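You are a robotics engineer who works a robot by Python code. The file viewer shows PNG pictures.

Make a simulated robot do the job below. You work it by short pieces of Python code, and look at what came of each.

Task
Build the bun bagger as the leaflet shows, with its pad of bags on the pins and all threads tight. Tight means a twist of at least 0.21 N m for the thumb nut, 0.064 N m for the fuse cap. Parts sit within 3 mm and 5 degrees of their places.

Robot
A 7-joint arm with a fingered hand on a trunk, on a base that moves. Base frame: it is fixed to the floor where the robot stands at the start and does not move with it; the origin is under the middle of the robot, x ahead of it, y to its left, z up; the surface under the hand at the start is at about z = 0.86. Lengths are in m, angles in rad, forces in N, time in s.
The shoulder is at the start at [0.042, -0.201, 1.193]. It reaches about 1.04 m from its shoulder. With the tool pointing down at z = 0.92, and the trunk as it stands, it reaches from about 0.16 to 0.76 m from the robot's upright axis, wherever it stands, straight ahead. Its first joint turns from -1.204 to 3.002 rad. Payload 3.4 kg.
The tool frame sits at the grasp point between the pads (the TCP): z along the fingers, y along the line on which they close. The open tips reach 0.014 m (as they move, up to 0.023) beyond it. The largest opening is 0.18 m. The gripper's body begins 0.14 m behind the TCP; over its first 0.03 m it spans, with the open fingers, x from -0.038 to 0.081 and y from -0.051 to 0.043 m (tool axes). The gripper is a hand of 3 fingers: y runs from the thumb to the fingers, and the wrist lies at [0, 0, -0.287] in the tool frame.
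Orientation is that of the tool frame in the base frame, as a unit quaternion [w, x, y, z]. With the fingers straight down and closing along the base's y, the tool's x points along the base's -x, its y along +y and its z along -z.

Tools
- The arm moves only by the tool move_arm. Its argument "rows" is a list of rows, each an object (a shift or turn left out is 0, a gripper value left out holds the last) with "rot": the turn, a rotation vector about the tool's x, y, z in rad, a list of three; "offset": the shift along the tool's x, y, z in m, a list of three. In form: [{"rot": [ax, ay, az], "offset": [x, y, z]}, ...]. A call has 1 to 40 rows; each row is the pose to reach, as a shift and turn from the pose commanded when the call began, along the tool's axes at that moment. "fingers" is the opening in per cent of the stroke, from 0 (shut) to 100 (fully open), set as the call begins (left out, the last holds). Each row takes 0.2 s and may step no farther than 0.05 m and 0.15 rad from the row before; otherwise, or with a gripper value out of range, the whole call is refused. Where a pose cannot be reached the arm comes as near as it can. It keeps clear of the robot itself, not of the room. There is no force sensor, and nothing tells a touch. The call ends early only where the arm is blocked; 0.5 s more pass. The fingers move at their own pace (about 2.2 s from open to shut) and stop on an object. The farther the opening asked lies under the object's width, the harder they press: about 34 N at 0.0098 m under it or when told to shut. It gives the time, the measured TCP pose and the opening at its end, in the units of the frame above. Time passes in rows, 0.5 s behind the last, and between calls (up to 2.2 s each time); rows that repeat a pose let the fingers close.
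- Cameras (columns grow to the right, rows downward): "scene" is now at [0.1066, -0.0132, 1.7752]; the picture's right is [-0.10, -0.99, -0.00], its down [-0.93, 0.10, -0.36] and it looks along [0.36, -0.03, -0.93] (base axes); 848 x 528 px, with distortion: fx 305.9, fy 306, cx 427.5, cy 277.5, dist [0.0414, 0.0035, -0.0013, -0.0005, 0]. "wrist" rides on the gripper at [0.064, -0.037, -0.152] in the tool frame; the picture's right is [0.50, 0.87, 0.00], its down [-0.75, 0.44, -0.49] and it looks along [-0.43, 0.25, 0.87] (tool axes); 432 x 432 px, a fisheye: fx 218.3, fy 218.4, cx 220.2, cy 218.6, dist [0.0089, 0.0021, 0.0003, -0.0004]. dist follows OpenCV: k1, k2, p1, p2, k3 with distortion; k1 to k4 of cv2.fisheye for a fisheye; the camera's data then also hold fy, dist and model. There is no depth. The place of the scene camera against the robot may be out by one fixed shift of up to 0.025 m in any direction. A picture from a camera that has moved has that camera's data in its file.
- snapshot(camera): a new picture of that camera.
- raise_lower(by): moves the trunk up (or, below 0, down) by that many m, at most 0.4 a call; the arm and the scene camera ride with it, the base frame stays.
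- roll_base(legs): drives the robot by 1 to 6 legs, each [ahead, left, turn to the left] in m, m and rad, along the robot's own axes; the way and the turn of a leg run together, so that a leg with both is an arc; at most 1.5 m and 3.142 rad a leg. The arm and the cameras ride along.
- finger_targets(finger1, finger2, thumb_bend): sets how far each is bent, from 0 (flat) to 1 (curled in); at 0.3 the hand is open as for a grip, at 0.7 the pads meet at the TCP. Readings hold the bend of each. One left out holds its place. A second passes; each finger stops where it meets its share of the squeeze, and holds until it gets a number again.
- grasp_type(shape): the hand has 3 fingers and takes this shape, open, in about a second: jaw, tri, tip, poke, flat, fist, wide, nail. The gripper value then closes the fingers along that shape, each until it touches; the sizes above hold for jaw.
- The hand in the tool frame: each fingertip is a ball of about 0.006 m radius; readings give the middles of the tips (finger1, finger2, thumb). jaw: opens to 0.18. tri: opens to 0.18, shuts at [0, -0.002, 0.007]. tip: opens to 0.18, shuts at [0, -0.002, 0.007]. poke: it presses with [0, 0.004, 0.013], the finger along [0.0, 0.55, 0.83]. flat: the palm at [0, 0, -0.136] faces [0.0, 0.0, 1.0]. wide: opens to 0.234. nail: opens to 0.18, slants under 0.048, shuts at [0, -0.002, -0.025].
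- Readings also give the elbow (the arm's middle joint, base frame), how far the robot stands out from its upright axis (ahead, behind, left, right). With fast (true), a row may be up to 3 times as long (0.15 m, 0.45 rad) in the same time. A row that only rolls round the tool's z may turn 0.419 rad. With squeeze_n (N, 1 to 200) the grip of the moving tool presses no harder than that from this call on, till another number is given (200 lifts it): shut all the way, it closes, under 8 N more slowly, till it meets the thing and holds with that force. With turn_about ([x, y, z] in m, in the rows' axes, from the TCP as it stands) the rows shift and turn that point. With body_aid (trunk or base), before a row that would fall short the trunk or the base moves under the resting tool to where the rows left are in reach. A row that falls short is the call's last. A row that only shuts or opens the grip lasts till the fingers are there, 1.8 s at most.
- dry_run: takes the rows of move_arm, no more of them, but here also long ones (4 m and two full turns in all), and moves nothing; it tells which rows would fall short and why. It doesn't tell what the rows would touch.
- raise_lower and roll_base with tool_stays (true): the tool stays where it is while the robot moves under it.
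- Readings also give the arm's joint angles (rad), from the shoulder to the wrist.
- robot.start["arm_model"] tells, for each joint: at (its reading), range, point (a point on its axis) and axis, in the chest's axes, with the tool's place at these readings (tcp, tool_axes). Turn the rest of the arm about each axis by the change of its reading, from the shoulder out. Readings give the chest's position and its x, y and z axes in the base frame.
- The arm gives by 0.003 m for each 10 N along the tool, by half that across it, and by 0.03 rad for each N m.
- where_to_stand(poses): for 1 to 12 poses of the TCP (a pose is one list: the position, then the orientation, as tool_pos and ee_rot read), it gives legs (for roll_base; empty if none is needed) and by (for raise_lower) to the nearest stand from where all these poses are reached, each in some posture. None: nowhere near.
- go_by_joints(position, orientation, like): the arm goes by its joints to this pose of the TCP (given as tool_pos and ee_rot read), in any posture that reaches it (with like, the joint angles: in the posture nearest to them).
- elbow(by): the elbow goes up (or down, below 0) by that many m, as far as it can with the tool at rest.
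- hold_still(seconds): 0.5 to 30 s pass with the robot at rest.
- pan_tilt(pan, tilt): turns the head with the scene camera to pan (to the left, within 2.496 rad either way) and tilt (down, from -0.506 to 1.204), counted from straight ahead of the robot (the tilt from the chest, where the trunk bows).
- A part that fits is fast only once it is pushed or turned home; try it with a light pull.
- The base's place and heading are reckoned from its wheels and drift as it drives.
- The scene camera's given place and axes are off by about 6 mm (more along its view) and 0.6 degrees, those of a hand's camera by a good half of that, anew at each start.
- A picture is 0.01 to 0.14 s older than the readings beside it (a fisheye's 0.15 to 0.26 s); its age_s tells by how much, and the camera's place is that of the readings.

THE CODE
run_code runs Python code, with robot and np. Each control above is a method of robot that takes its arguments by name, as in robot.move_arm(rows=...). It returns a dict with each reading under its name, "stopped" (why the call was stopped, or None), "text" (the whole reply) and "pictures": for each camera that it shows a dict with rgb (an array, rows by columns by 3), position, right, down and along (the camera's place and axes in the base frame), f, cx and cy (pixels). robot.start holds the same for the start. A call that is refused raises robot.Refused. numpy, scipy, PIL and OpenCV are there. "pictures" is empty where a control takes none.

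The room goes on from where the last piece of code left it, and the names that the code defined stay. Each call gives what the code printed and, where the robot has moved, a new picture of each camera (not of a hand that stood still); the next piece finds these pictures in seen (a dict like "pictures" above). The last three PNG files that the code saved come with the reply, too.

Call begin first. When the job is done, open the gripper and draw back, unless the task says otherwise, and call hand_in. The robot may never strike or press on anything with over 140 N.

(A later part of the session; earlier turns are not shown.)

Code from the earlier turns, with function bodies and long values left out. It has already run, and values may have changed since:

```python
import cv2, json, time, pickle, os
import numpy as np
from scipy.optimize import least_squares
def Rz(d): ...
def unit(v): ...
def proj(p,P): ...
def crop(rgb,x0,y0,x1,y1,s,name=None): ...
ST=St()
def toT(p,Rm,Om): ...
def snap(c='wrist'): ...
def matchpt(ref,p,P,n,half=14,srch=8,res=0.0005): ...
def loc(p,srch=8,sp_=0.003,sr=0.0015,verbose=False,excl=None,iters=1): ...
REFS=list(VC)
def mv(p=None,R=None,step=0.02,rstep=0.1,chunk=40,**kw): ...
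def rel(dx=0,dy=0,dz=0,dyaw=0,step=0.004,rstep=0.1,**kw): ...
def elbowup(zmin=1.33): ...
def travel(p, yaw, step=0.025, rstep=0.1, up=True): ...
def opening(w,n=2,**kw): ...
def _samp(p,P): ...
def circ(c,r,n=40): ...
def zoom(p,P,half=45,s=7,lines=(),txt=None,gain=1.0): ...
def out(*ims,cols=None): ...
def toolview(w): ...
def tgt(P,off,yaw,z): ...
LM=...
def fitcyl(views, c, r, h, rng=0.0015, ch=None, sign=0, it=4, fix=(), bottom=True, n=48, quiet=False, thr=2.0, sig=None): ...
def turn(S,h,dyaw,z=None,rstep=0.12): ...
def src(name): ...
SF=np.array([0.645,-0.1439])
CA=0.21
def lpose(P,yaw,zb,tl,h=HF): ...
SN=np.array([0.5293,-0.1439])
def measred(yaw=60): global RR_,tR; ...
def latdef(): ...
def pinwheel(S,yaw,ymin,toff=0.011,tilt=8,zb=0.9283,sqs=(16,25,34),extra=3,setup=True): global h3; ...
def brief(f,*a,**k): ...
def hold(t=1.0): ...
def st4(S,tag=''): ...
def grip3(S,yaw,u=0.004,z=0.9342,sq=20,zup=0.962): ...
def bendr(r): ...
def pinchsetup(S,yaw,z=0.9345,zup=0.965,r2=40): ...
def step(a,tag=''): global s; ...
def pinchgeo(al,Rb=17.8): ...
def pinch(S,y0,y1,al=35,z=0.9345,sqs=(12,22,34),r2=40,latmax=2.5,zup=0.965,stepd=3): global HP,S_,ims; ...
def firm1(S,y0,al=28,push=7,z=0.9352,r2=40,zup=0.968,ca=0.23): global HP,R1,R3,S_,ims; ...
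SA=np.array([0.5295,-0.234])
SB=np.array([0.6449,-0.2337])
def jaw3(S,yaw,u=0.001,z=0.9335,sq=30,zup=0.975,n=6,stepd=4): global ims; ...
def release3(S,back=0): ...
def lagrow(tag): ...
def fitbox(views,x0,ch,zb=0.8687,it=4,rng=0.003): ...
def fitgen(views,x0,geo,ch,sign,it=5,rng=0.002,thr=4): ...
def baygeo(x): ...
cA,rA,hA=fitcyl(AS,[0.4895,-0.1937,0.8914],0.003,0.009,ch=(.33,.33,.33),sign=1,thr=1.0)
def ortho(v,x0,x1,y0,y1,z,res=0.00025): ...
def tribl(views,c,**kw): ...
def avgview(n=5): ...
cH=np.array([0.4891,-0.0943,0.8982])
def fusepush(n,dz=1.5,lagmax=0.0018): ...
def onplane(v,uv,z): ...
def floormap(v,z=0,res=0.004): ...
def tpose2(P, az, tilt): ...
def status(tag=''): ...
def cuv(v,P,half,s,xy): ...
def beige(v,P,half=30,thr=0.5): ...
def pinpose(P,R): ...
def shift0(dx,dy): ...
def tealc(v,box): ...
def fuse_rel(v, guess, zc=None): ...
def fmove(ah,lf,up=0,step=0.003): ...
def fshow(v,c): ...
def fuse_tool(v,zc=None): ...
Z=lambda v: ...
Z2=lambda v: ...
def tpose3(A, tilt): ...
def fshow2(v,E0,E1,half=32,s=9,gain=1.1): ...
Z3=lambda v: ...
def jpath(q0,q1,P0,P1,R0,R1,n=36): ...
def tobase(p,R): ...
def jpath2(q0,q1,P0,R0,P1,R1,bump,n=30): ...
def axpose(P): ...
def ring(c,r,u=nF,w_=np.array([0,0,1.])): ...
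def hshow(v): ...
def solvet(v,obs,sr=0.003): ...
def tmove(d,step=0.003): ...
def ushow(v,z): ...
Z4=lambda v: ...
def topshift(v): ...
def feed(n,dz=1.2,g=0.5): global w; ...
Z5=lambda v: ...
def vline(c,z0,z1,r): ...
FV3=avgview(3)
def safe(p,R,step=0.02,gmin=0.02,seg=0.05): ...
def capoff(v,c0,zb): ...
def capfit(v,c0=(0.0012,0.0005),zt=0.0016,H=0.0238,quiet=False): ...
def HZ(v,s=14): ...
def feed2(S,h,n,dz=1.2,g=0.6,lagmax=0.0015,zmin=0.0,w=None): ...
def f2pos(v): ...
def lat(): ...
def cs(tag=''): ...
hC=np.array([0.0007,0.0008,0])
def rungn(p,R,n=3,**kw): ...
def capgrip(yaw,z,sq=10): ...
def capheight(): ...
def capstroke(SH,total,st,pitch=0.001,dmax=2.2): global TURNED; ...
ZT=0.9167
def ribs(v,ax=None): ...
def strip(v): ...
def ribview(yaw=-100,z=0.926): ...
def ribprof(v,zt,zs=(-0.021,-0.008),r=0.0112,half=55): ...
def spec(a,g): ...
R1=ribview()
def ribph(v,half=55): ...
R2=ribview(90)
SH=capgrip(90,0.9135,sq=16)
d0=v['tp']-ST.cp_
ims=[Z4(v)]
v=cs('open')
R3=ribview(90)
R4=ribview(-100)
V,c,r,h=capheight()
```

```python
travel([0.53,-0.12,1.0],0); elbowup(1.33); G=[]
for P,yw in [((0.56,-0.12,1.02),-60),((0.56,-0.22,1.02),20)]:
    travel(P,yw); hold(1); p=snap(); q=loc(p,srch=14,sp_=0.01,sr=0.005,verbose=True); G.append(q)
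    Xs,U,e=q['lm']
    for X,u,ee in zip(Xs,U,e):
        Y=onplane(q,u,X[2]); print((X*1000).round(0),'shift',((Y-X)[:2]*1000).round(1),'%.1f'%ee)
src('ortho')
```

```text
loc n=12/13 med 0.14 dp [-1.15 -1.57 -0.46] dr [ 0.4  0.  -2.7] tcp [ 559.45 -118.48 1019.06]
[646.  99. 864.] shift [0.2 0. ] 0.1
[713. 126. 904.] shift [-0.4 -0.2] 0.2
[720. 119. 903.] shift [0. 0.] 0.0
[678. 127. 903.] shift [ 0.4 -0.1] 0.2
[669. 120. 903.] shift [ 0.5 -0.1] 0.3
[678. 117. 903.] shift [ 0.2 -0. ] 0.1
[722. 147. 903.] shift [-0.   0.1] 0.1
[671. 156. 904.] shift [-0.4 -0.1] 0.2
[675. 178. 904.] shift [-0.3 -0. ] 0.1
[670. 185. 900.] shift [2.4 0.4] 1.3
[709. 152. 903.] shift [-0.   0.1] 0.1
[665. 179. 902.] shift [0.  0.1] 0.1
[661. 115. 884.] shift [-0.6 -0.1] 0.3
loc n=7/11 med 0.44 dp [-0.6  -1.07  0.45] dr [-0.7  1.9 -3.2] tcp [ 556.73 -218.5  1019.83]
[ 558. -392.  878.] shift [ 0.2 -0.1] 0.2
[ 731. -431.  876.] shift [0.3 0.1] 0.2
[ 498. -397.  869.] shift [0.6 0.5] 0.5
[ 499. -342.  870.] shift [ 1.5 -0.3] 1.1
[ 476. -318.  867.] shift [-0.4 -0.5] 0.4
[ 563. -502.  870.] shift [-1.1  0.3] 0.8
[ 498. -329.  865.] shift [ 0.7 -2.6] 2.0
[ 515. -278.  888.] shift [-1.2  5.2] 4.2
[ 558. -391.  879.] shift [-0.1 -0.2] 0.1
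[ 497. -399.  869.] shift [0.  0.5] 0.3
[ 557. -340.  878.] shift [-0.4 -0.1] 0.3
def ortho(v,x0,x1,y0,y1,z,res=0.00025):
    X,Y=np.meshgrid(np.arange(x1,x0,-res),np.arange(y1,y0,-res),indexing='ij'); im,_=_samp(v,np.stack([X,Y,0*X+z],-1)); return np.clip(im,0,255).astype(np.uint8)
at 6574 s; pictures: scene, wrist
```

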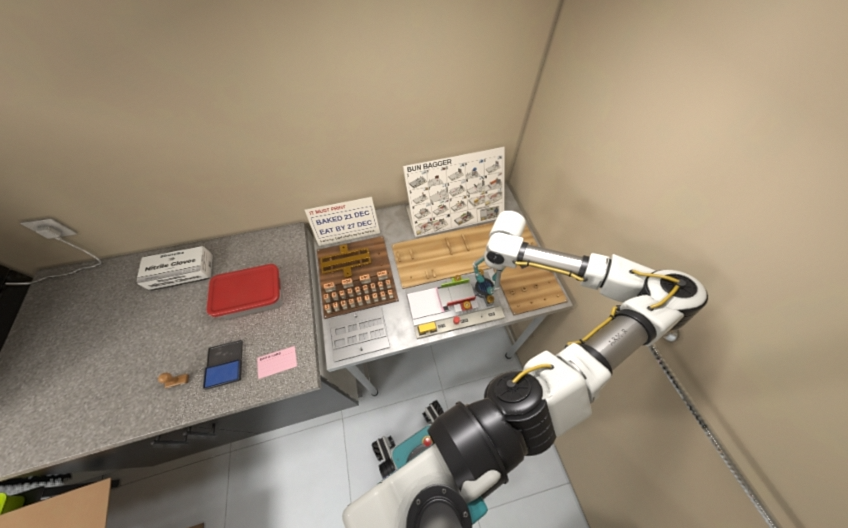

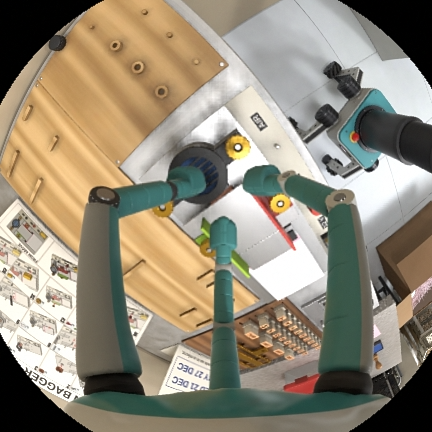

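View /workdir/panel1.png

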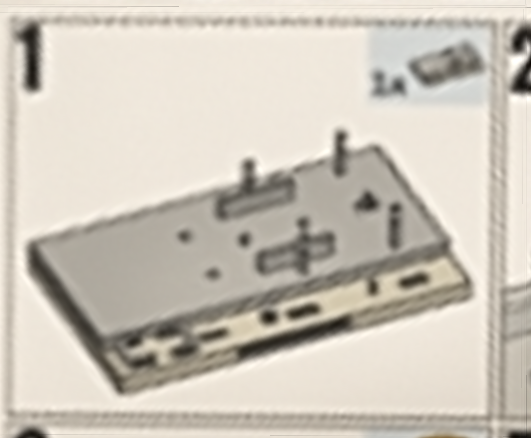

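```python
out(ortho(G[0],0.44,0.70,-0.32,0.08,0.8823,0.0004),ortho(G[1],0.44,0.70,-0.32,0.08,0.8823,0.0004),ortho(FV3,0.44,0.70,-0.32,0.08,0.8823,0.0004),cols=2); time.sleep(1)
print([ (np.array(L['P'])*1000).round().tolist() for L in LM if -0.3<L['P'][1]<0.07 and L['P'][0]<0.69])
```

```text
[[490.0, -234.0, 882.0], [492.0, -224.0, 881.0], [493.0, -244.0, 881.0], [492.0, -31.0, 882.0], [485.0, -138.0, 882.0], [489.0, -194.0, 882.0], [486.0, -51.0, 882.0], [486.0, -42.0, 881.0], [493.0, -114.0, 881.0], [493.0, -123.0, 882.0], [544.0, -176.0, 896.0], [486.0, -118.0, 882.0], [505.0, -14.0, 890.0], [495.0, 42.0, 882.0], [506.0, 2.0, 891.0], [665.0, 57.0, 890.0], [491.0, -97.0, 897.0], [480.0, 43.0, 881.0], [481.0, -10.0, 887.0], [591.0, -174.0, 894.0], [508.0, 27.0, 893.0], [666.0, 57.0, 864.0], [476.0, -111.0, 882.0], [666.0, -276.0, 890.0], [515.0, -278.0, 888.0], [661.0, -269.0, 869.0]]
at 6574 s; pictures: o310.png
```

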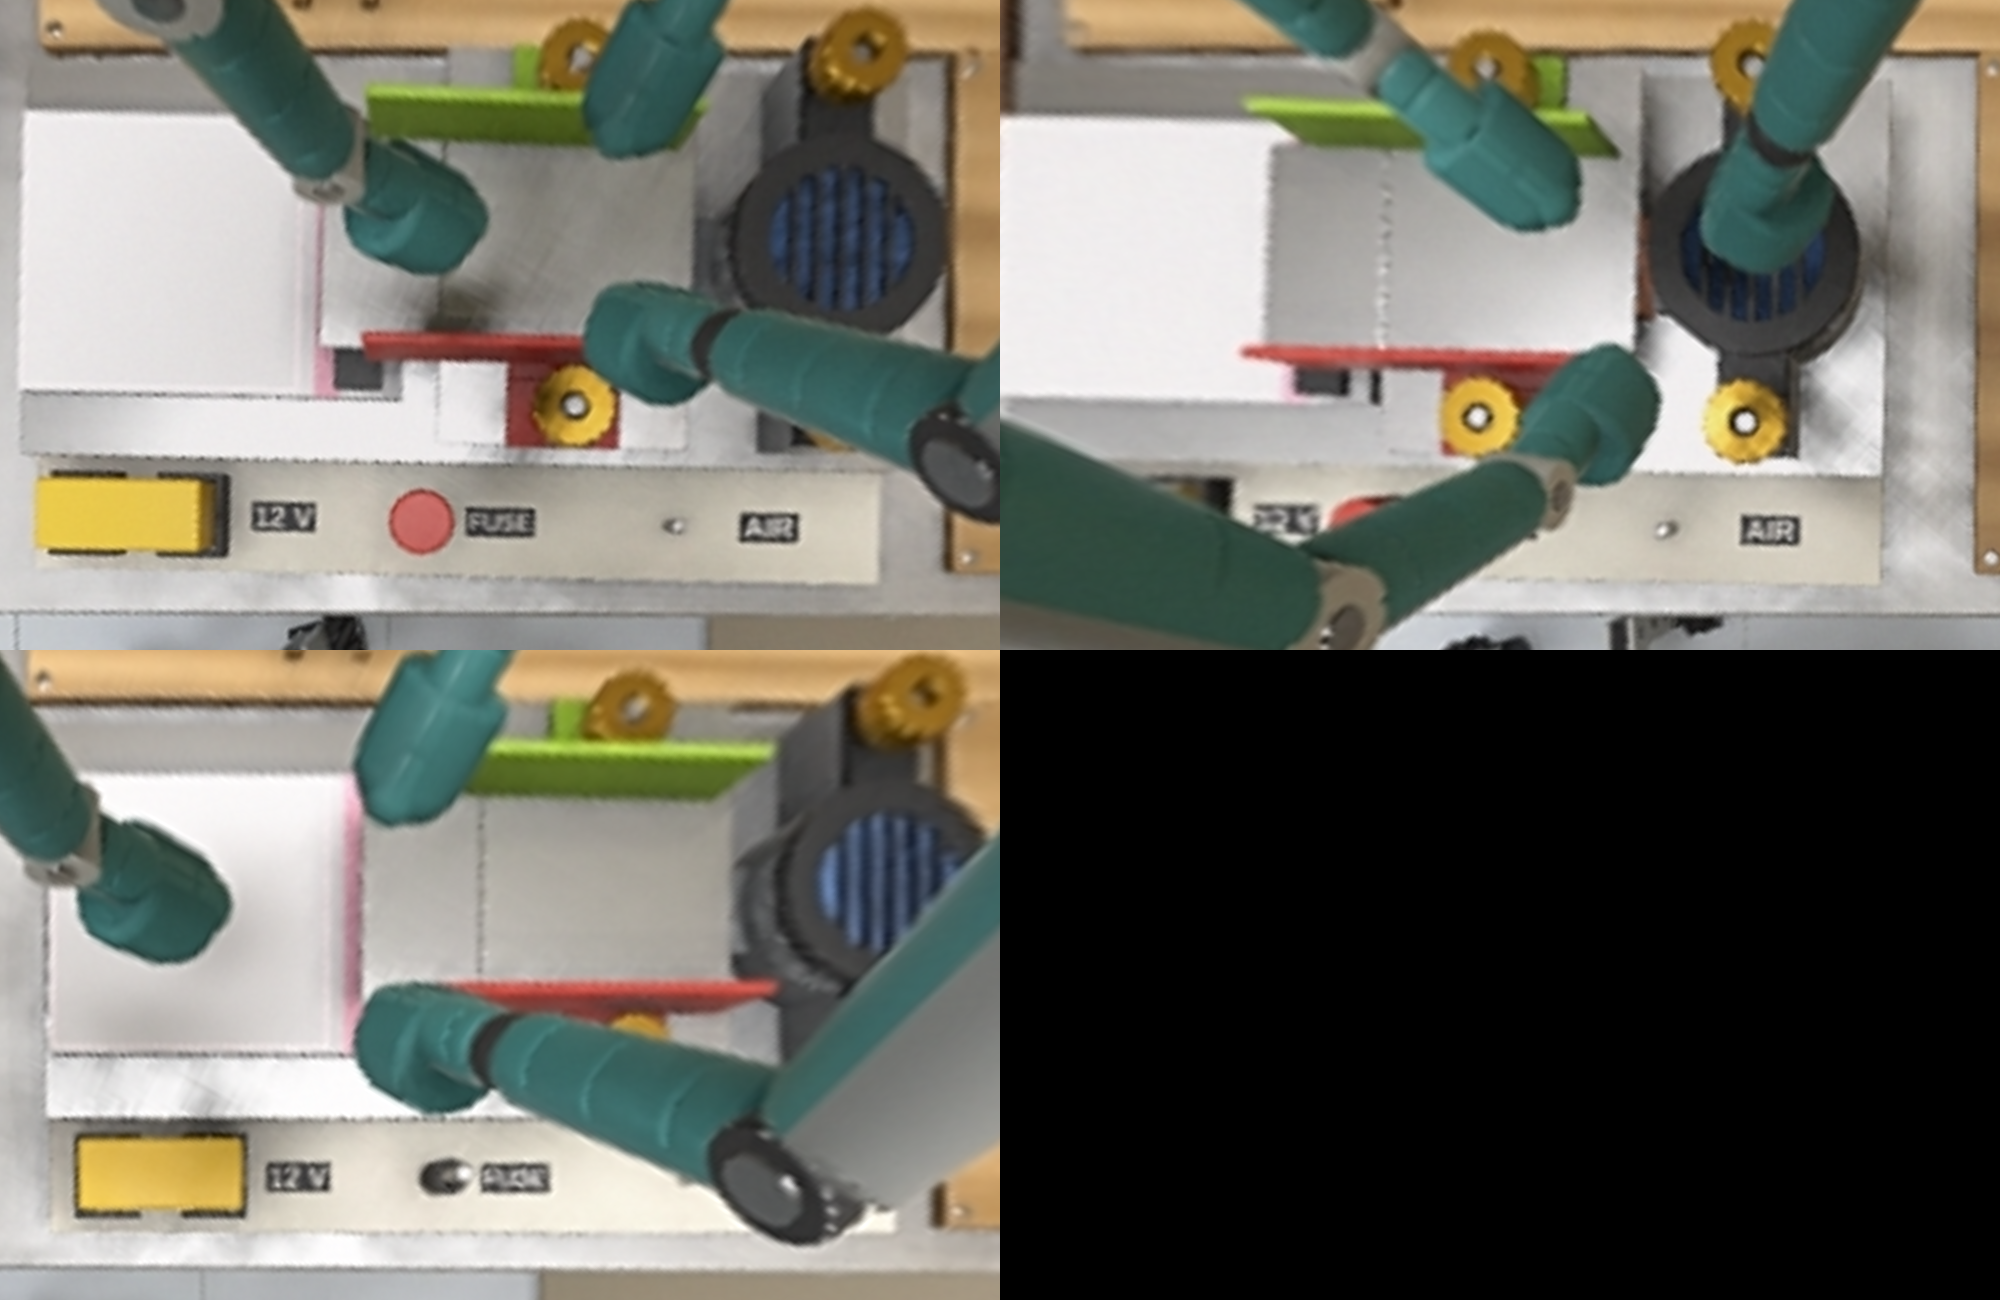

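```python
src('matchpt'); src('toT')
isM=lambda P:(-0.29<P[1]<0.065 and P[0]<0.675)
LM_all=list(LM); LM_M=[L for L in LM if isM(L['P'])]; LM_T=[L for L in LM if not isM(L['P'])]
LM[:]=LM_T
A_=[];B_=[]
for g in G+[V[2],R3]:
    q=loc(g,srch=10,sp_=0.003,sr=0.002,verbose=True)
    if q['nl']<5: continue
    for L in LM_M:
        P=L['P']; d=P-q['position']; r=np.linalg.norm(d)
        if r>0.42 or abs(d@L['n'])/r<0.45 or L['n'][2]<0.9: continue
        u,v=np.round(proj(q,P)).astype(int)
        if not(0<=u<432 and 0<=v<432 and g['mask'][v,u]): continue
        sc_=[np.linalg.norm(unit(P-REFS[k]['position'])-d/r)+0.8*abs(np.log(np.linalg.norm(P-REFS[k]['position'])/r)) for k in L['refs']]
        k=np.argmin(sc_); m=matchpt(REFS[L['refs'][k]],q,P,L['n'],srch=22)
        if m is not None and m[1]>0.8: A_.append(P); B_.append(m[0]); print((P*1000).round(),((m[0]-P)*1000).round(1),round(m[1],2))
```

```text
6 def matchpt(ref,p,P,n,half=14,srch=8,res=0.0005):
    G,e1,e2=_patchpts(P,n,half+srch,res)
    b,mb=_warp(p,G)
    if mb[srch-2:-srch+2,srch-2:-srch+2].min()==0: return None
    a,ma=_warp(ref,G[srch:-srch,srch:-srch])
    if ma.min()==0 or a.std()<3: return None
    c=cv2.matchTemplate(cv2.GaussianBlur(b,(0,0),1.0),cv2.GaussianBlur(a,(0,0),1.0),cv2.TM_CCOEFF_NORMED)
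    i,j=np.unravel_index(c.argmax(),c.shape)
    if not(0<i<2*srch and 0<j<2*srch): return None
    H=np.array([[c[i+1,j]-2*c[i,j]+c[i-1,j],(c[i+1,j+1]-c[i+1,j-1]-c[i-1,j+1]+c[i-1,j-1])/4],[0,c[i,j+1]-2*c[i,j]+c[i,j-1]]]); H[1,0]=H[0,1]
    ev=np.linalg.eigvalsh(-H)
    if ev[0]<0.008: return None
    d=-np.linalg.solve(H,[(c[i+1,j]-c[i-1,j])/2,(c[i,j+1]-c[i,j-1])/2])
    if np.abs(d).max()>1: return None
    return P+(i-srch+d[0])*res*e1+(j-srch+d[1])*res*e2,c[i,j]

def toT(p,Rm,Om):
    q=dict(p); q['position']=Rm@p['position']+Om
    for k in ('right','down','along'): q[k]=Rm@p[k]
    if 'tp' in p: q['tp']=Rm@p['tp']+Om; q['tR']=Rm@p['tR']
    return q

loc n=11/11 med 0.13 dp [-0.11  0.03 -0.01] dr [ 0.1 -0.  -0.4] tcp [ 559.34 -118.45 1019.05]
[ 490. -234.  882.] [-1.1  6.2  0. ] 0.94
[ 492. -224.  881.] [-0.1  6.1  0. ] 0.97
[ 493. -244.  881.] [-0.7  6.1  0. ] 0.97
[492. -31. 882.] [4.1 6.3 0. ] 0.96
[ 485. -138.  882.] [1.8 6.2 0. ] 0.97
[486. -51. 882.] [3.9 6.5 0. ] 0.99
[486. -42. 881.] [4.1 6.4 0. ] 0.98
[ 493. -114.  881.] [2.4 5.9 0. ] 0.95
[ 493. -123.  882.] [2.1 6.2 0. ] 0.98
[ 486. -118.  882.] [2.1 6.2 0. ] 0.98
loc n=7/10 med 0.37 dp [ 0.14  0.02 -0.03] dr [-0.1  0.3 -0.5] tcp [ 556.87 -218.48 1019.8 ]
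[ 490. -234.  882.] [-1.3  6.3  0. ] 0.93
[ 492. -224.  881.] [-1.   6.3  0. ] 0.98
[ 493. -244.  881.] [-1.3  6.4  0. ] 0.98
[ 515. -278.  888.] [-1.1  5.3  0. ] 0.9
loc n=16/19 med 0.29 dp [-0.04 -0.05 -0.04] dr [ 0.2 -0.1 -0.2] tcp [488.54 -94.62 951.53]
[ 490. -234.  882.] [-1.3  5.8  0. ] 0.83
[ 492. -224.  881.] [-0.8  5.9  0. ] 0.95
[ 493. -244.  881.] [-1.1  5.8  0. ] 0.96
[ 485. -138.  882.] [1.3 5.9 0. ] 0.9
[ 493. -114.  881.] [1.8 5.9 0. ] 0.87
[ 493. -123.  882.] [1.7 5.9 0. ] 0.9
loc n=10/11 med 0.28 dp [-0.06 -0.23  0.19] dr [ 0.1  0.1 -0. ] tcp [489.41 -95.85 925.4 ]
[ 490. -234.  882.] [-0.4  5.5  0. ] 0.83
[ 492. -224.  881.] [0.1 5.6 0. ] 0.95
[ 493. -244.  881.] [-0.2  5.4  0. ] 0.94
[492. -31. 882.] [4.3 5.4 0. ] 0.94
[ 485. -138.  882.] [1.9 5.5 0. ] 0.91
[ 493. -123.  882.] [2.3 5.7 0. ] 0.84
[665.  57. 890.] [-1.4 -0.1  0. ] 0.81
at 6574 s; pictures: none, as the robot has not moved
```

```python
A=np.array(A_);B=np.array(B_); ok=(A[:,0]<0.6)&(A[:,1]>-0.27)
def fitrig(A,B):
    s=least_squares(lambda x:((A@Rz(x[2]).T+[x[0],x[1],0]-B)[:,:2]*1000).ravel(),[0,0,0],loss='soft_l1',f_scale=0.3,x_scale=[1e-3,1e-3,0.1]); return Rz(s.x[2]),np.array([s.x[0],s.x[1],0]),s
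Rm,Om,s=fitrig(A[ok],B[ok]); print(s.x,np.abs(s.fun).max(),np.median(np.abs(s.fun)))
def movemachine(Rm,Om):
    global LM_M,cH,cA,SA,SB,SF,SN
    idx={}; new=[]
    for L in LM_M:
        for k in L['refs']:
            if k not in idx: REFS.append(toT(REFS[k],Rm,Om)); idx[k]=len(REFS)-1
        M=dict(L); M['P']=Rm@L['P']+Om; M['n']=Rm@L['n']; M['refs']=[idx[k] for k in L['refs']]; new.append(M)
    LM_M=new; LM[:]=LM_T+LM_M
    f=lambda p:(Rm@np.r_[p[:2],0]+Om+np.r_[0,0,p[2] if len(p)>2 else 0])[:len(p)]
    cH,cA,SA,SB,SF,SN=[f(np.array(p,float)) for p in (cH,cA,SA,SB,SF,SN)]
cH0,cA0=cH.copy(),cA.copy(); print(type(REFS))
movemachine(Rm,Om); print(cH*1000,cA*1000)
V2=[loc(v,verbose=True) for v in V]; c,r,h=fitcyl(V2,[cH[0],cH[1],0.917],0.011,0.0238,rng=0.002,fix=('h',))
R3b,R4b=loc(R3,verbose=True),loc(R4,verbose=True); print(ribph(R3b),ribph(R3b,35),ribph(R4b),ribph(R4b,35))
out(*[zoom(x,c-[0,0,0.01],26,10,gain=1.3,lines=[circ(c,r),circ(c-[0,0,h],r)]) for x in V2],cols=3); time.sleep(1)
```

```text
[ 0.0053  0.0183 -1.4461] 0.9060068083326933 0.26530738678684496
<class 'list'>
[491.8226 -88.2796 898.2   ] [ 489.4914 -188.0163  891.9436]
loc n=10/14 med 0.37 dp [-1.11 -0.42  0.76] dr [ 0.2  0.3 -0.7] tcp [488.87 -93.15 951.09]
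loc n=9/10 med 0.43 dp [0.74 0.54 0.38] dr [ 0.2  0.5 -1.6] tcp [487.15 -93.33 950.85]
loc n=23/26 med 0.22 dp [ 0.11  0.03 -0.09] dr [-0.  -0.2 -0. ] tcp [488.7  -94.54 951.49]
cyl [491.67 -88.39 916.68] d 22.36 h 23.80 n 132 med 0.19 sd [0.06 0.06 0.17 0.05 0.01]
loc n=19/19 med 0.24 dp [-0.47  0.09  0.06] dr [ 0.2 -0.2 -1.7] tcp [489.   -95.53 925.27]
loc n=12/13 med 0.30 dp [-0.42 -0.13  0.31] dr [ 0.2  0.1 -0.3] tcp [488.64 -92.6  925.53]
(np.float64(3.2908122229142283), np.float64(59.3567032407638)) (np.float64(3.11753929427188), np.float64(19.04564105812632)) (np.float64(1.2860510404552754), np.float64(110.95053442727452)) (np.float64(1.680006597104605), np.float64(105.73937735942653))
at 6574 s; pictures: o311.png
```

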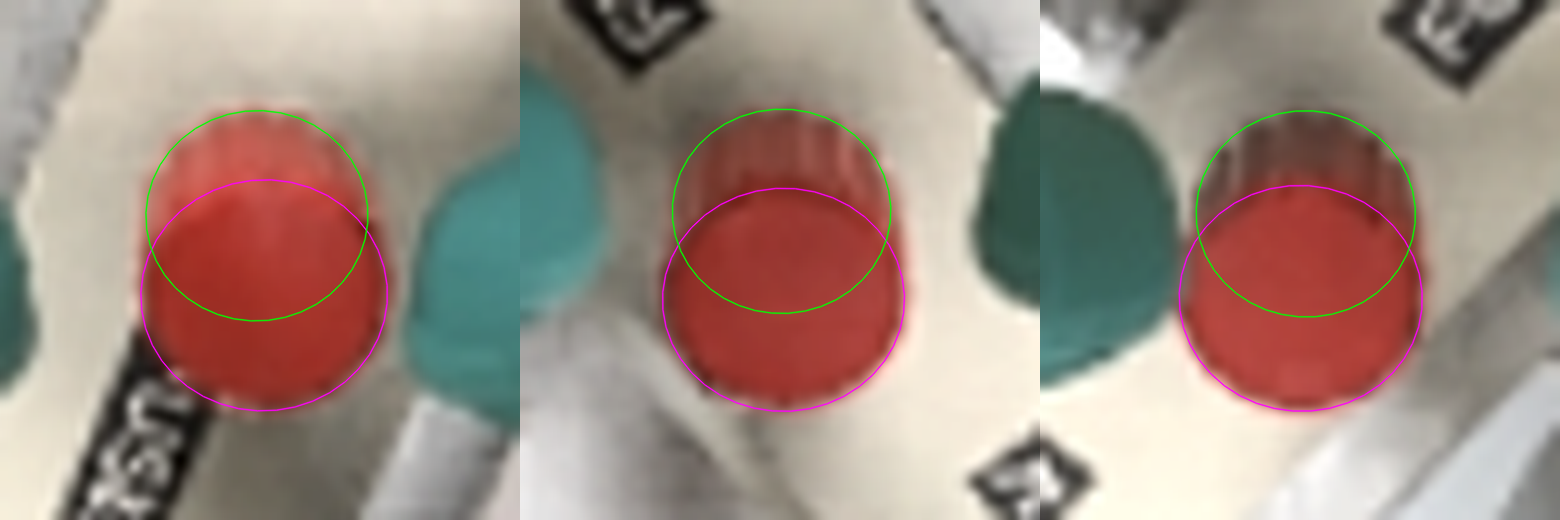

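```python
cH[:2]=[0.49172,-0.08835]
def ribview(yaw=120,z=0.924,n=8):
    opening(0.036,n=2)
    if abs(ST.yaw-yaw)>32 or np.linalg.norm((ST.cp_-cH)[:2])>0.004:
        mv([ST.cp_[0],ST.cp_[1],max(ST.cp_[2],0.95)],step=0.005); travel(tgt(cH,hC,yaw,0.95),yaw); elbowup(1.33)
    travel(tgt(cH,hC,yaw,z),yaw,step=0.005)
    return avgview(n)
def ribph(v,half=55):
    a,g,d=ribprof(v,ZT,half=half); f=spec(a,d)[16]; f2=spec(a,g)[16]; return [round(float(x),1) for x in ((np.degrees(np.angle(f))/16)%22.5,abs(f)*1e6,(np.degrees(np.angle(f2))/16)%22.5,abs(f2)*1e3)]
RR=[]
for yw in (130,120,110):
    v=ribview(yw); RR.append(v); print(yw,v['nl'],(v['tp']-ST.cp_).round(4),ribph(v),ST.q[6])
out(*[zoom(x,[cH[0],cH[1],0.906],22,12,gain=1.4) for x in RR],cols=3); time.sleep(1)
```

```text
130 6 [-0.0014 -0.0001 -0.0005] [4.6, 183.2, 10.4, 13.5] -2.508
120 8 [-0.0005 -0.0003 -0.0007] [1.9, 105.5, 8.4, 7.5] -2.335
110 9 [-0.0008 -0.0004 -0.0016] [1.0, 201.6, 9.8, 10.3] -2.154
at 6588 s; pictures: scene, wrist, o312.png
```

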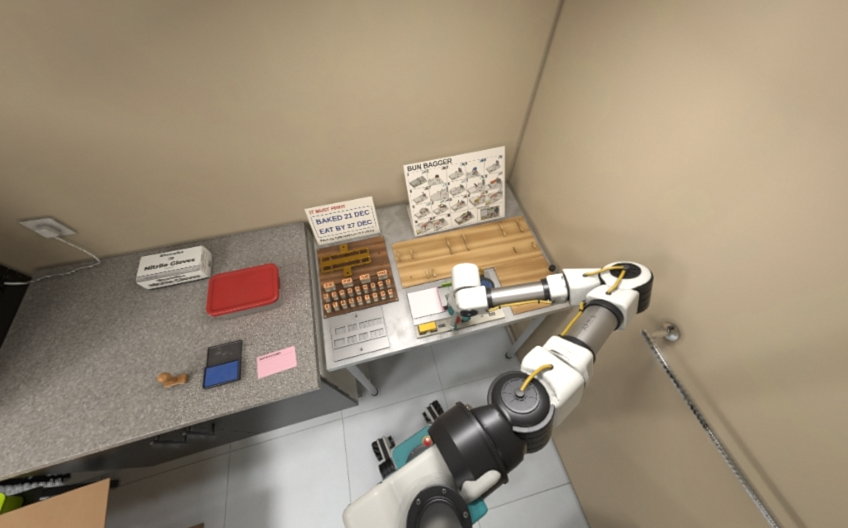

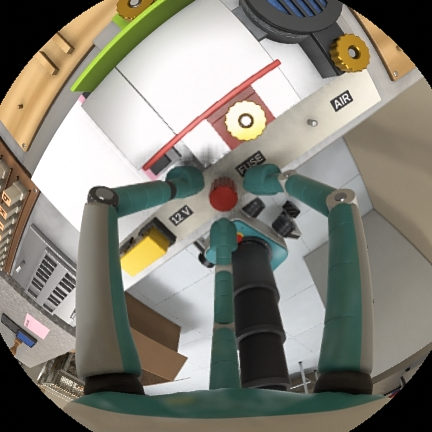

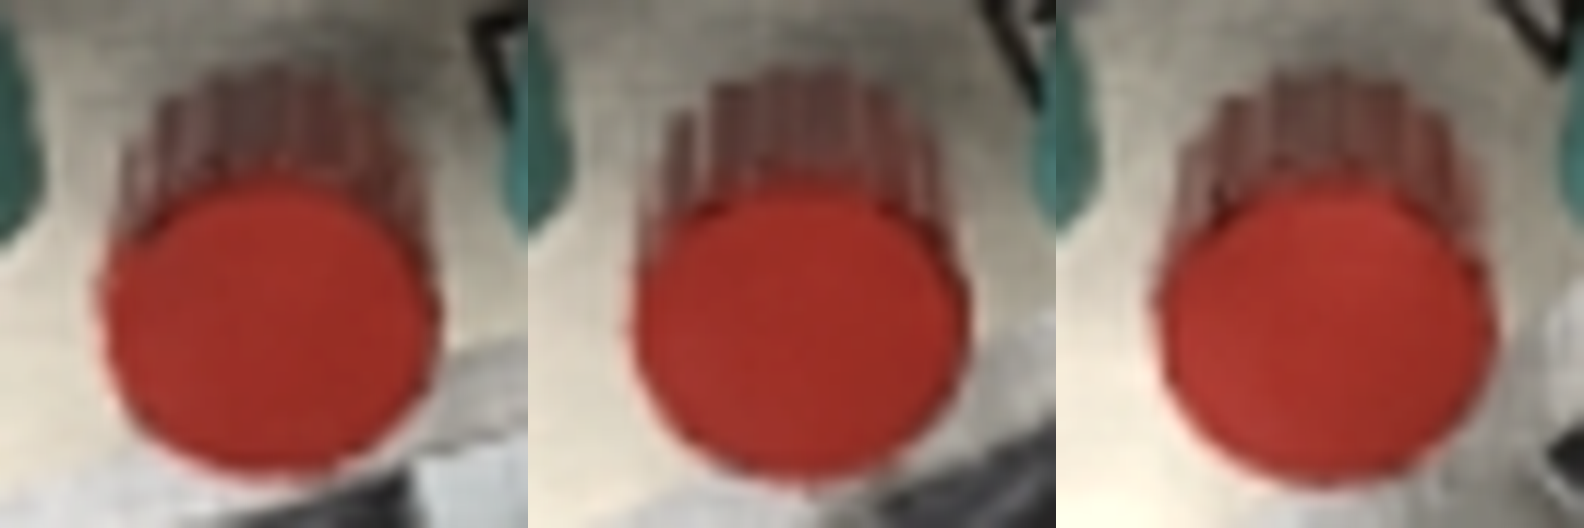

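```python
def twist(yaw,deg,sq=10,z=0.9152,st=3,dmax=0.0035):
    SH=capgrip(yaw,z,sq=sq); hold(0.5); v=cs('grip'); d0=v['tp']-ST.cp_; ims=[Z4(v)]; t=0
    while t<deg-0.1:
        turn(SH,hC,-st); t+=st; v=cs(); ims.append(Z4(v))
        if ST.w<0.016 or np.linalg.norm((v['tp']-ST.cp_-d0)[:2])>dmax: print('stop'); break
    opening(0.036,n=2); return ims
ims=twist(128,12)
RR=[]
for yw in (110,120,130):
    v=ribview(yw); RR.append(v); print(yw,v['nl'],ribph(v))
out(*ims,cols=3); time.sleep(1)
```

```text
servo 2 err [ 0.97 -0.02  0.22] ang [ 1.3  3.6 -5.8] n 6
grip yaw 128 z 914.5 lag -0.4 d [-0.1  0.2] yl 0.43 cap [0.7 0.7] top-cH [-1.   0.2] n 5 w 21.2 f2 219.17 16/-0.3/6 15/-0.8/7 15/0.2/7
 yaw 125 z 914.1 lag -0.8 d [ 0.4 -0.2] yl 0.12 cap [0.9 1. ] top-cH [-0.8 -0.1] n 6 w 21.4 f2 219.08 16/-0.3/6 17/-0.1/7 15/0.0/7
 yaw 122 z 914.3 lag -0.6 d [0.4 0.2] yl -0.12 cap [0.9 0.9] top-cH [-0.8  0.3] n 5 w 21.5 f2 219.13 15/0.8/6 17/-0.1/7 15/0.0/7
 yaw 119 z 914.2 lag -0.8 d [0.  0.7] yl -0.24 cap [0.3 0.9] top-cH [-0.9  0.3] n 6 w 21.8 f2 222.57 16/-1.3/7 15/2.4/6 15/0.4/7
 yaw 116 z 913.8 lag -1.1 d [-0.   0.3] yl 0.15 cap [0.5 0.7] top-cH [-0.8  0.1] n 7 w 21.5 f2 224.86 16/-0.3/7 15/2.4/6 15/0.4/7
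110 9 [1.6, 192.0, 11.4, 4.8]
120 8 [1.9, 98.4, 8.9, 6.7]
130 6 [1.9, 150.7, 8.1, 7.3]
at 6611 s; pictures: scene, wrist, o313.png
```

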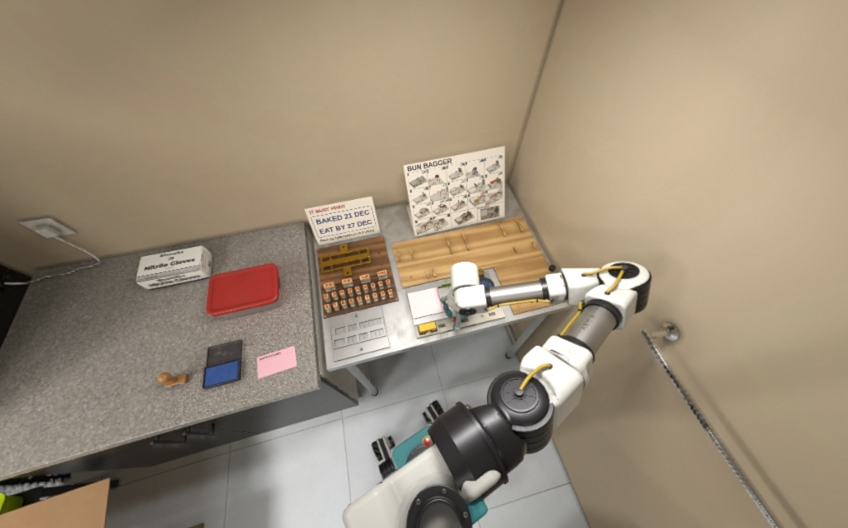

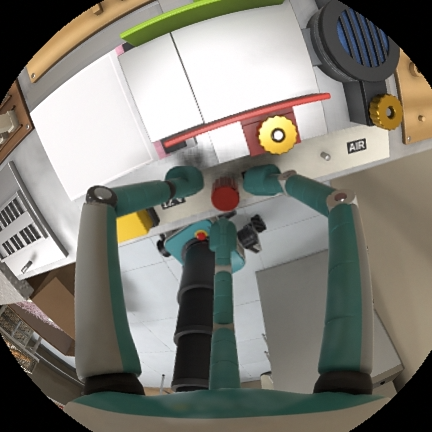

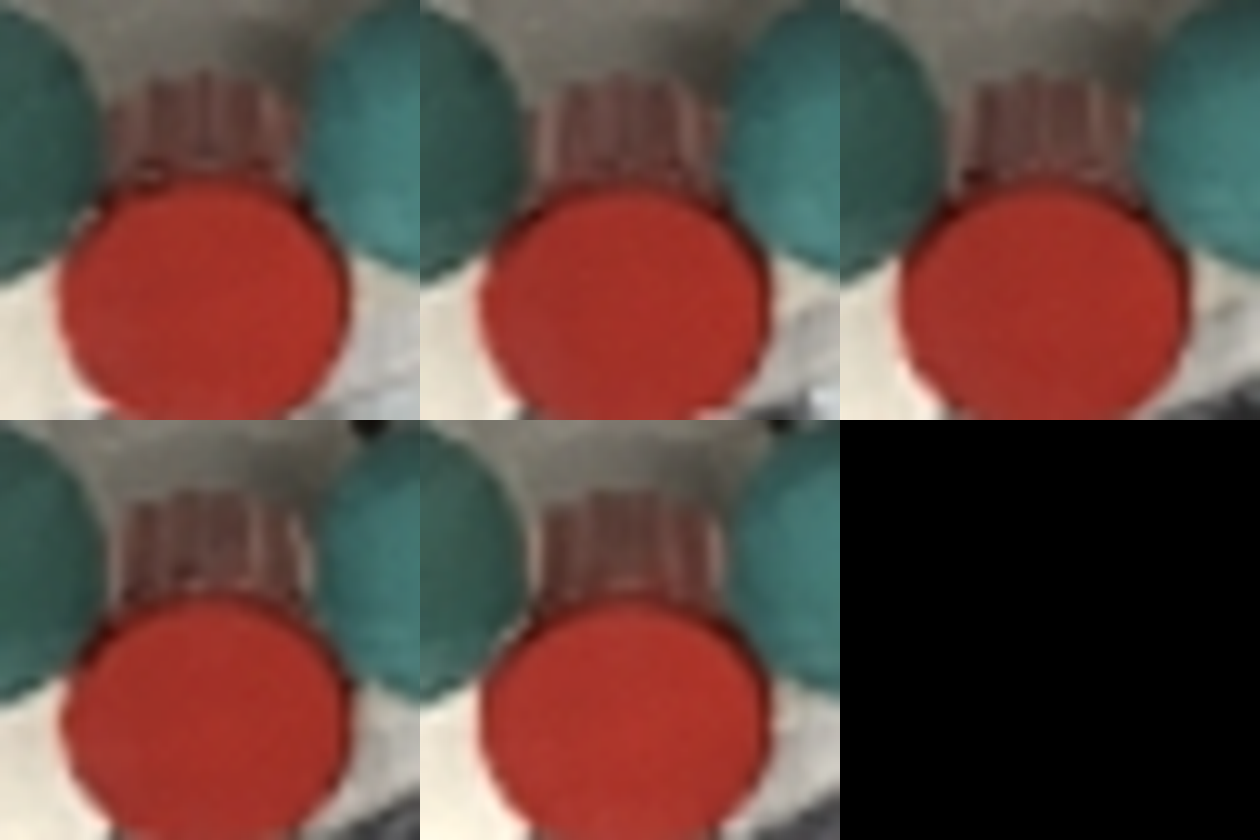

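```python
def tealmap(v,th):
    t=toolview(v); r=np.arange(0.009,0.036,0.0002); l=np.arange(-0.018,0.018,0.0002); Rr,Ll=np.meshgrid(r,l,indexing='ij'); c_,s_=np.cos(np.radians(th)),np.sin(np.radians(th))
    im,_=_samp(t,np.stack([Rr*c_-Ll*s_,Rr*s_+Ll*c_,0*Rr+0.001],-1)); g=((im[...,1]+im[...,2])/2-im[...,0])/(10+im.mean(2)); return np.clip((g-0.12)/0.25,0,1).astype(np.float32)
def flat(v):
    o=[]
    for th in (150,30,270):
        m=tealmap(v,th)[75:110]; l=np.arange(m.shape[1])*0.2-18; o.append(float((m*l).sum()/m.sum()))
    return np.array(o)
def twist(yaw,deg,sq=10,z=0.9152,st=3,dmax=0.0035):
    SH=capgrip(yaw,z,sq=sq); hold(1.0); v=cs('grip'); d0=v['tp']-ST.cp_; ims=[Z5_(v)]; t=0; l0=flat(v); print('   open',flat(ST.vopen).round(2),'shut',l0.round(2))
    while t<deg-0.1:
        turn(SH,hC,-st); t+=st; v=cs(); ims.append(Z5_(v)); print('   bend',(flat(v)-l0).round(2),'hand',(Rz(-ST.yaw)@(v['tp']-ST.cp_-d0)*1000).round(1))
        if ST.w<0.016 or np.linalg.norm((v['tp']-ST.cp_-d0)[:2])>dmax: print('stop'); break
    opening(0.036,n=2); return ims
Z5_=lambda v:crop(np.clip(np.asarray(v['rgb'])*1.5,0,255),180,160,270,250,5)
RR=[ribview(yw) for yw in (-5,5,15)]; print([ribph(v) for v in RR]); ST.vopen=RR[-1]
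ims=twist(15,20,sq=13,st=4)
RR=[ribview(yw) for yw in (-5,5,15)]; print([ribph(v) for v in RR])
out(*ims,cols=3); time.sleep(1)
```

```text
[[1.3, 104.8, 16.5, 30.7], [1.3, 59.3, 16.9, 23.6], [22.0, 161.2, 16.4, 21.2]]
servo 1 err [ 0.41  0.19 -0.25] ang [ 2.3 -0.6  4.5] n 6
grip yaw 15 z 914.8 lag -0.6 d [-0.  0.] yl -0.19 cap [1.3 1.1] top-cH [0.  0.2] n 5 w 19.8 f2 224.24 15/-0.9/8 16/0.1/8 14/0.0/8
   open [ 1.67  0.07 -0.38] shut [0.05 0.13 1.04]
 yaw 11 z 915.2 lag -0.2 d [-0.1  0.3] yl 0.24 cap [1.1 0.8] top-cH [-0.2  0.2] n 3 w 20.0 f2 224.71 14/0.8/6 17/0.6/7 14/0.0/8
   bend [0.7  0.29 0.01] hand [-0.   0.3  0.4]
 yaw 7 z 914.7 lag -0.8 d [-0.7  0.1] yl 0.31 cap [1.2 0.8] top-cH [-0.6 -0. ] n 5 w 20.3 f2 225.00 14/0.6/7 17/0.6/7 14/0.0/8
   bend [ 1.07  0.54 -0.19] hand [-0.6  0.1 -0.1]
 yaw 3 z 914.7 lag -0.7 d [-0.8 -0.3] yl 0.24 cap [1.9 1.5] top-cH [0.  0.3] n 6 w 20.5 f2 221.32 15/1.0/6 17/-3.1/7 14/0.1/6
   bend [ 1.01 -2.82 -0.28] hand [-0.8 -0.3 -0.1]
 yaw -1 z 915.3 lag -0.2 d [-1.3 -0.3] yl 0.02 cap [1.9 1.8] top-cH [-0.5  0.6] n 3 w 20.2 f2 222.87 15/1.8/7 17/-1.0/7 13/-1.0/6
   bend [ 1.32 -1.4   0.04] hand [-1.3 -0.3  0.5]
 yaw -5 z 914.4 lag -1.1 d [-1.8 -0.6] yl 0.23 cap [2.1 1.9] top-cH [-0.7  0.2] n 3 w 20.4 f2 224.00 14/1.3/7 17/-0.3/7 13/-1.0/6
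   bend [ 1.41 -0.45 -0.37] hand [-1.7 -0.8 -0.4]
[[1.0, 205.4, 16.4, 39.4], [0.6, 124.2, 17.3, 26.5], [0.7, 174.4, 15.8, 18.3]]
at 6650 s; pictures: scene, wrist, o314.png
```

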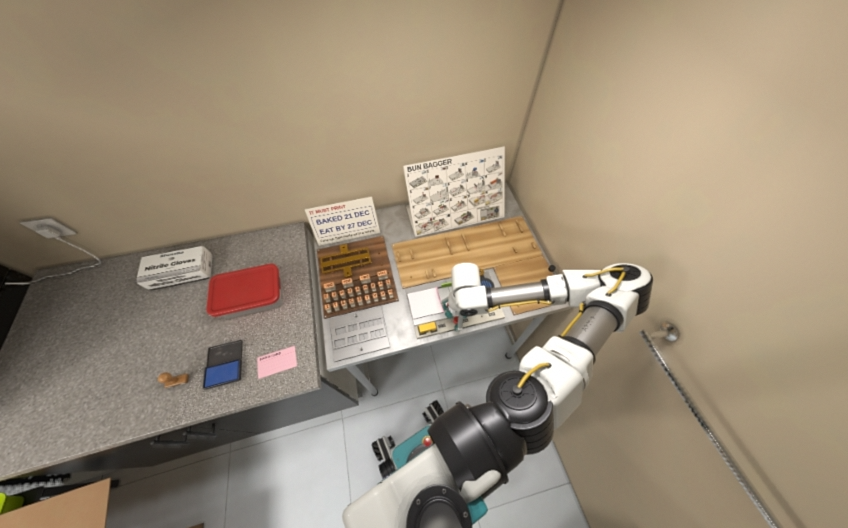

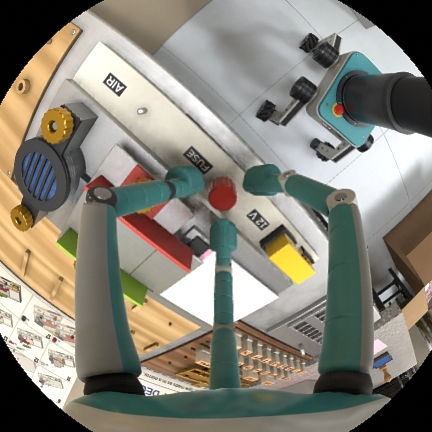

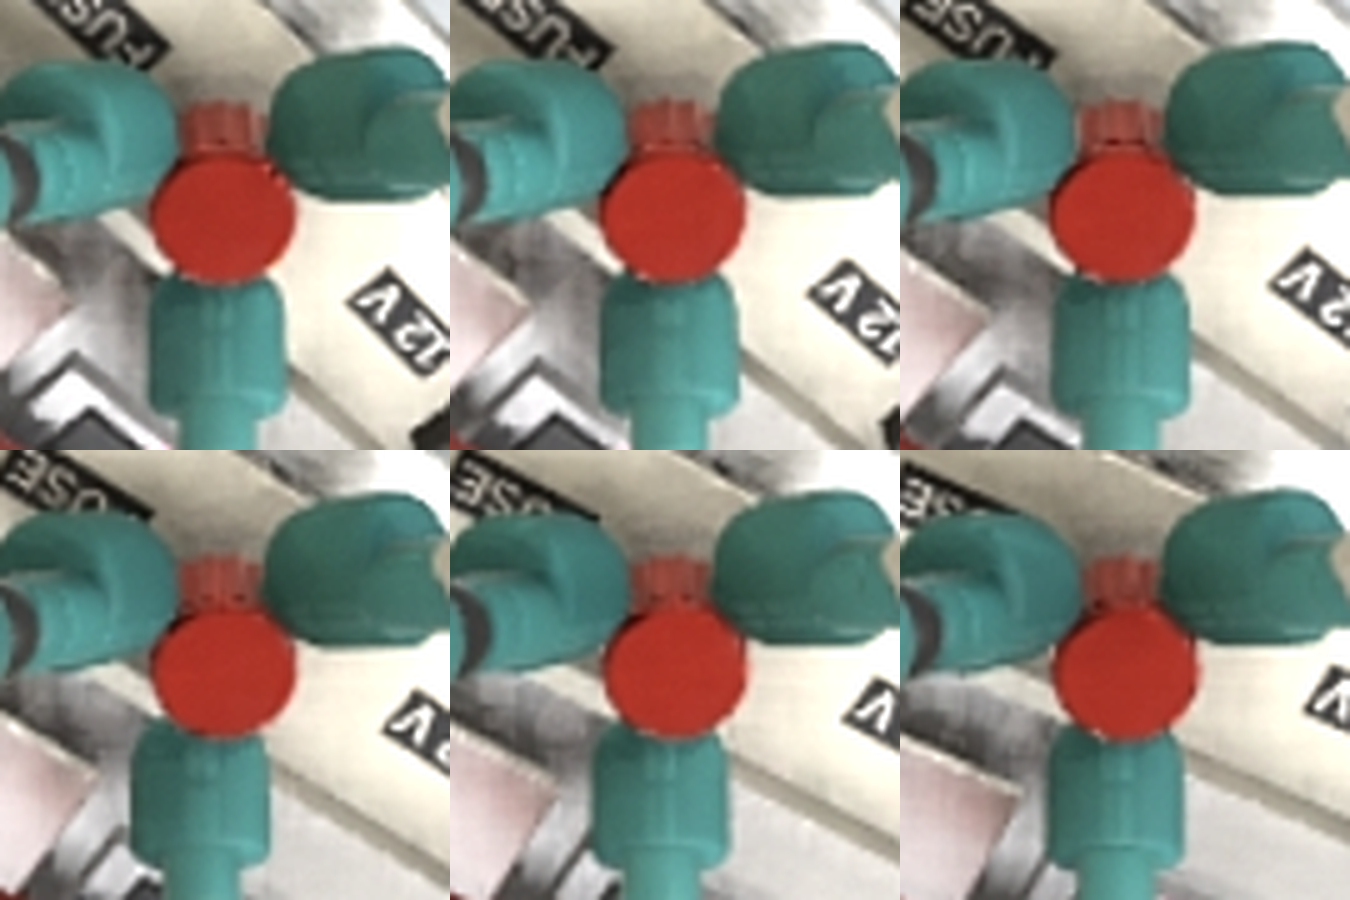

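```python
SH=capgrip(18,0.9145,sq=13); hold(1.0); v=cs('grip'); z0=ST.cp_[2]
for k in range(4):
    rel(dz=1.5,step=0.0015); v=cs('pull %.1f'%((ST.cp_[2]-z0)*1000))
    if ST.w<0.016 or v['tp'][2]>0.9185: break
opening(0.034,n=2); v=cs('open')
SH=capgrip(18,0.9145,sq=13); hold(1.0); v=cs('grip'); l0=flat(v); ims=[Z5_(v)]
turn(SH,hC,-28,rstep=0.13); p=snap(); l1=flat(p); ims.append(Z5_(p)); print('bend',(l1-l0).round(2),lat(),ST.w,(ST.p-ST.cp_)*1000)
opening(0.036,n=2)
RR=[ribview(yw) for yw in (-5,5,15)]; print([ribph(v) for v in RR])
out(*ims,cols=3); time.sleep(1)
```

```text
servo 2 err [-0.28  1.24  1.01] ang [-1.5  4.4 -2.6] n 5
grip yaw 18 z 912.8 lag -0.7 d [-0.3 -0.2] yl 0.15 cap [2.1 2.8] top-cH [0.7 0.8] n 4 w 18.3 f2 224.37 16/-0.2/8 17/0.3/7 13/-0.1/7
pull 1.5 yaw 18 z 913.5 lag -1.5 d [-0.4 -0.3] yl 0.13 cap [2.  2.7] top-cH [0.5 0.7] n 4 w 18.3 f2 224.37 16/-0.2/8 17/0.3/7 13/-0.1/7
pull 3.0 yaw 18 z 914.2 lag -2.3 d [-0.2 -0.3] yl 0.05 cap [1.6 2.5] top-cH [0.4 0.3] n 5 w 18.2 f2 224.38 16/-0.2/8 17/0.3/7 13/-0.1/7
pull 4.5 yaw 18 z 914.4 lag -3.6 d [-0.3 -0.2] yl 0.05 cap [1.5 2.4] top-cH [0.3 0.3] n 5 w 18.3 f2 224.41 16/-0.2/8 17/0.3/7 13/-0.1/7
pull 6.0 yaw 18 z 915.0 lag -4.4 d [-0.4 -0.3] yl 0.09 cap [1.3 2.3] top-cH [-0.   0.1] n 4 w 18.2 f2 224.43 16/-0.2/8 17/0.3/7 13/-0.1/7
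open yaw 18 z 919.9 lag 0.4 d [-0.7  0.4] yl 0.07 cap [-0.4  0.4] top-cH [-1.4 -1.5] n 5 w 33.8 f2 224.52 23/-0.2/7 23/0.2/6 23/0.0/7
servo 1 err [ 0.01  0.19 -0.62] ang [ 0.5 -2.9  0.2] n 5
grip yaw 18 z 914.7 lag -0.4 d [-0.  -0.2] yl 0.00 cap [1.3 1.4] top-cH [0.3 0.3] n 5 w 20.3 f2 224.49 17/0.2/8 17/0.8/7 14/-0.1/7
bend [ 4.24  3.35 -0.33] 15/4.5/6 15/1.0/6 14/-0.1/7 0.0195 [ 0.3695  0.8029 -1.4555]
[[1.7, 176.6, 16.7, 32.0], [22.2, 98.4, 16.6, 30.4], [1.4, 157.0, 16.3, 22.6]]
at 6685 s; pictures: scene, wrist, o315.png
```

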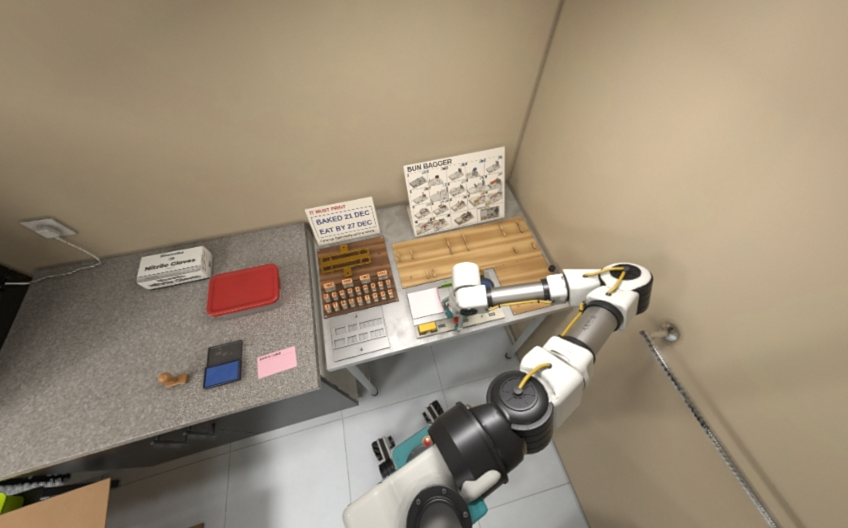

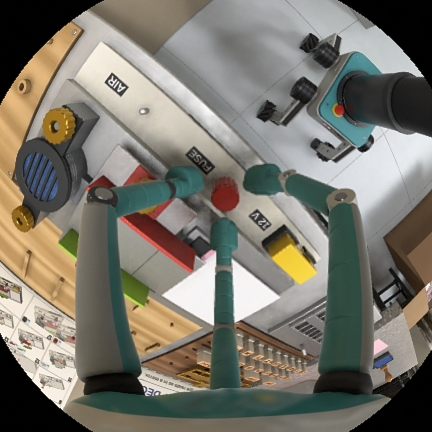

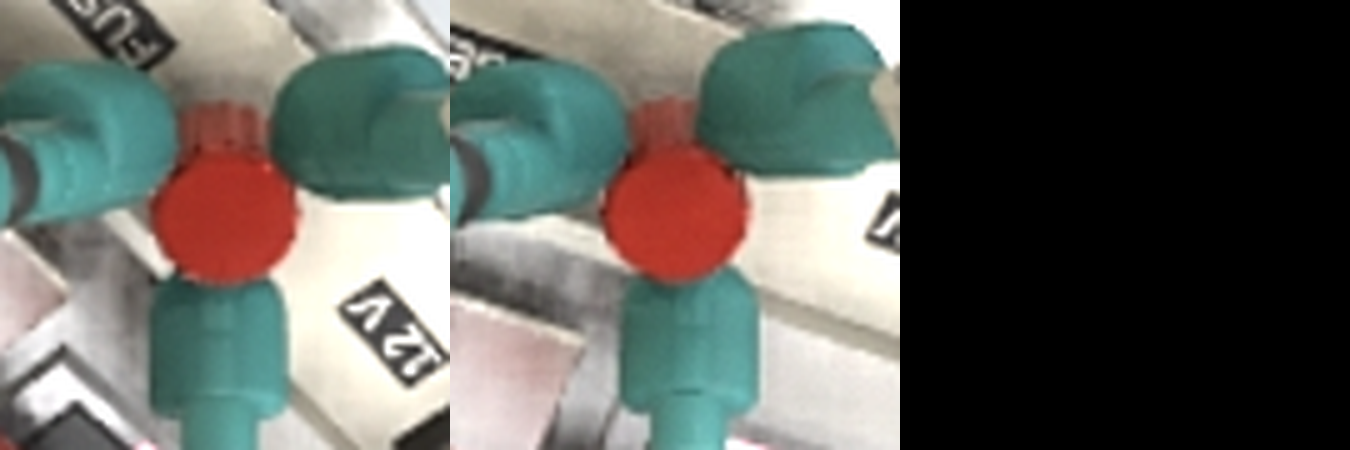

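```python
mv([ST.cp_[0],ST.cp_[1],1.0],step=0.012); travel([0.56,-0.25,1.01],-40); ST.yaw=-40
opening(0.05,n=1)
KV2=[]
for P,yw,zb,tl in [((0.60,-0.44),-55,0.95,10),((0.60,-0.485),-55,0.93,16),((0.625,-0.49),-110,0.925,16),((0.615,-0.47),-10,0.925,16)]:
    g=safe(*lpose(P,yw,zb,tl),step=0.015); ST.yaw=yw; v=avgview(4); KV2.append(v); print(g,v['nl'],(v['dp']*1000).round(1))
KN=np.array([0.615,-0.535,0.889])
out(*[zoom(v,KN-[0,0,0.01],34,10,gain=2.0,lines=[circ(KN,0.0125),circ(KN-[0,0,0.0203],0.0125)]) for v in KV2],cols=2); time.sleep(1)
```

```text
(np.float64(0.06388963758701943), 'elbow') 6 [-1.7 -1.4  1.4]
(np.float64(0.06381361168406352), 'hand') 4 [-2.6 -1.4  0.6]
(np.float64(0.059181630647563044), 'hand') 2 [-0.7 -1.3  0.4]
(np.float64(0.0707072192280086), 'elbow') 5 [-2.7 -1.6 -0.1]
at 6714 s; pictures: scene, wrist, o316.png
```

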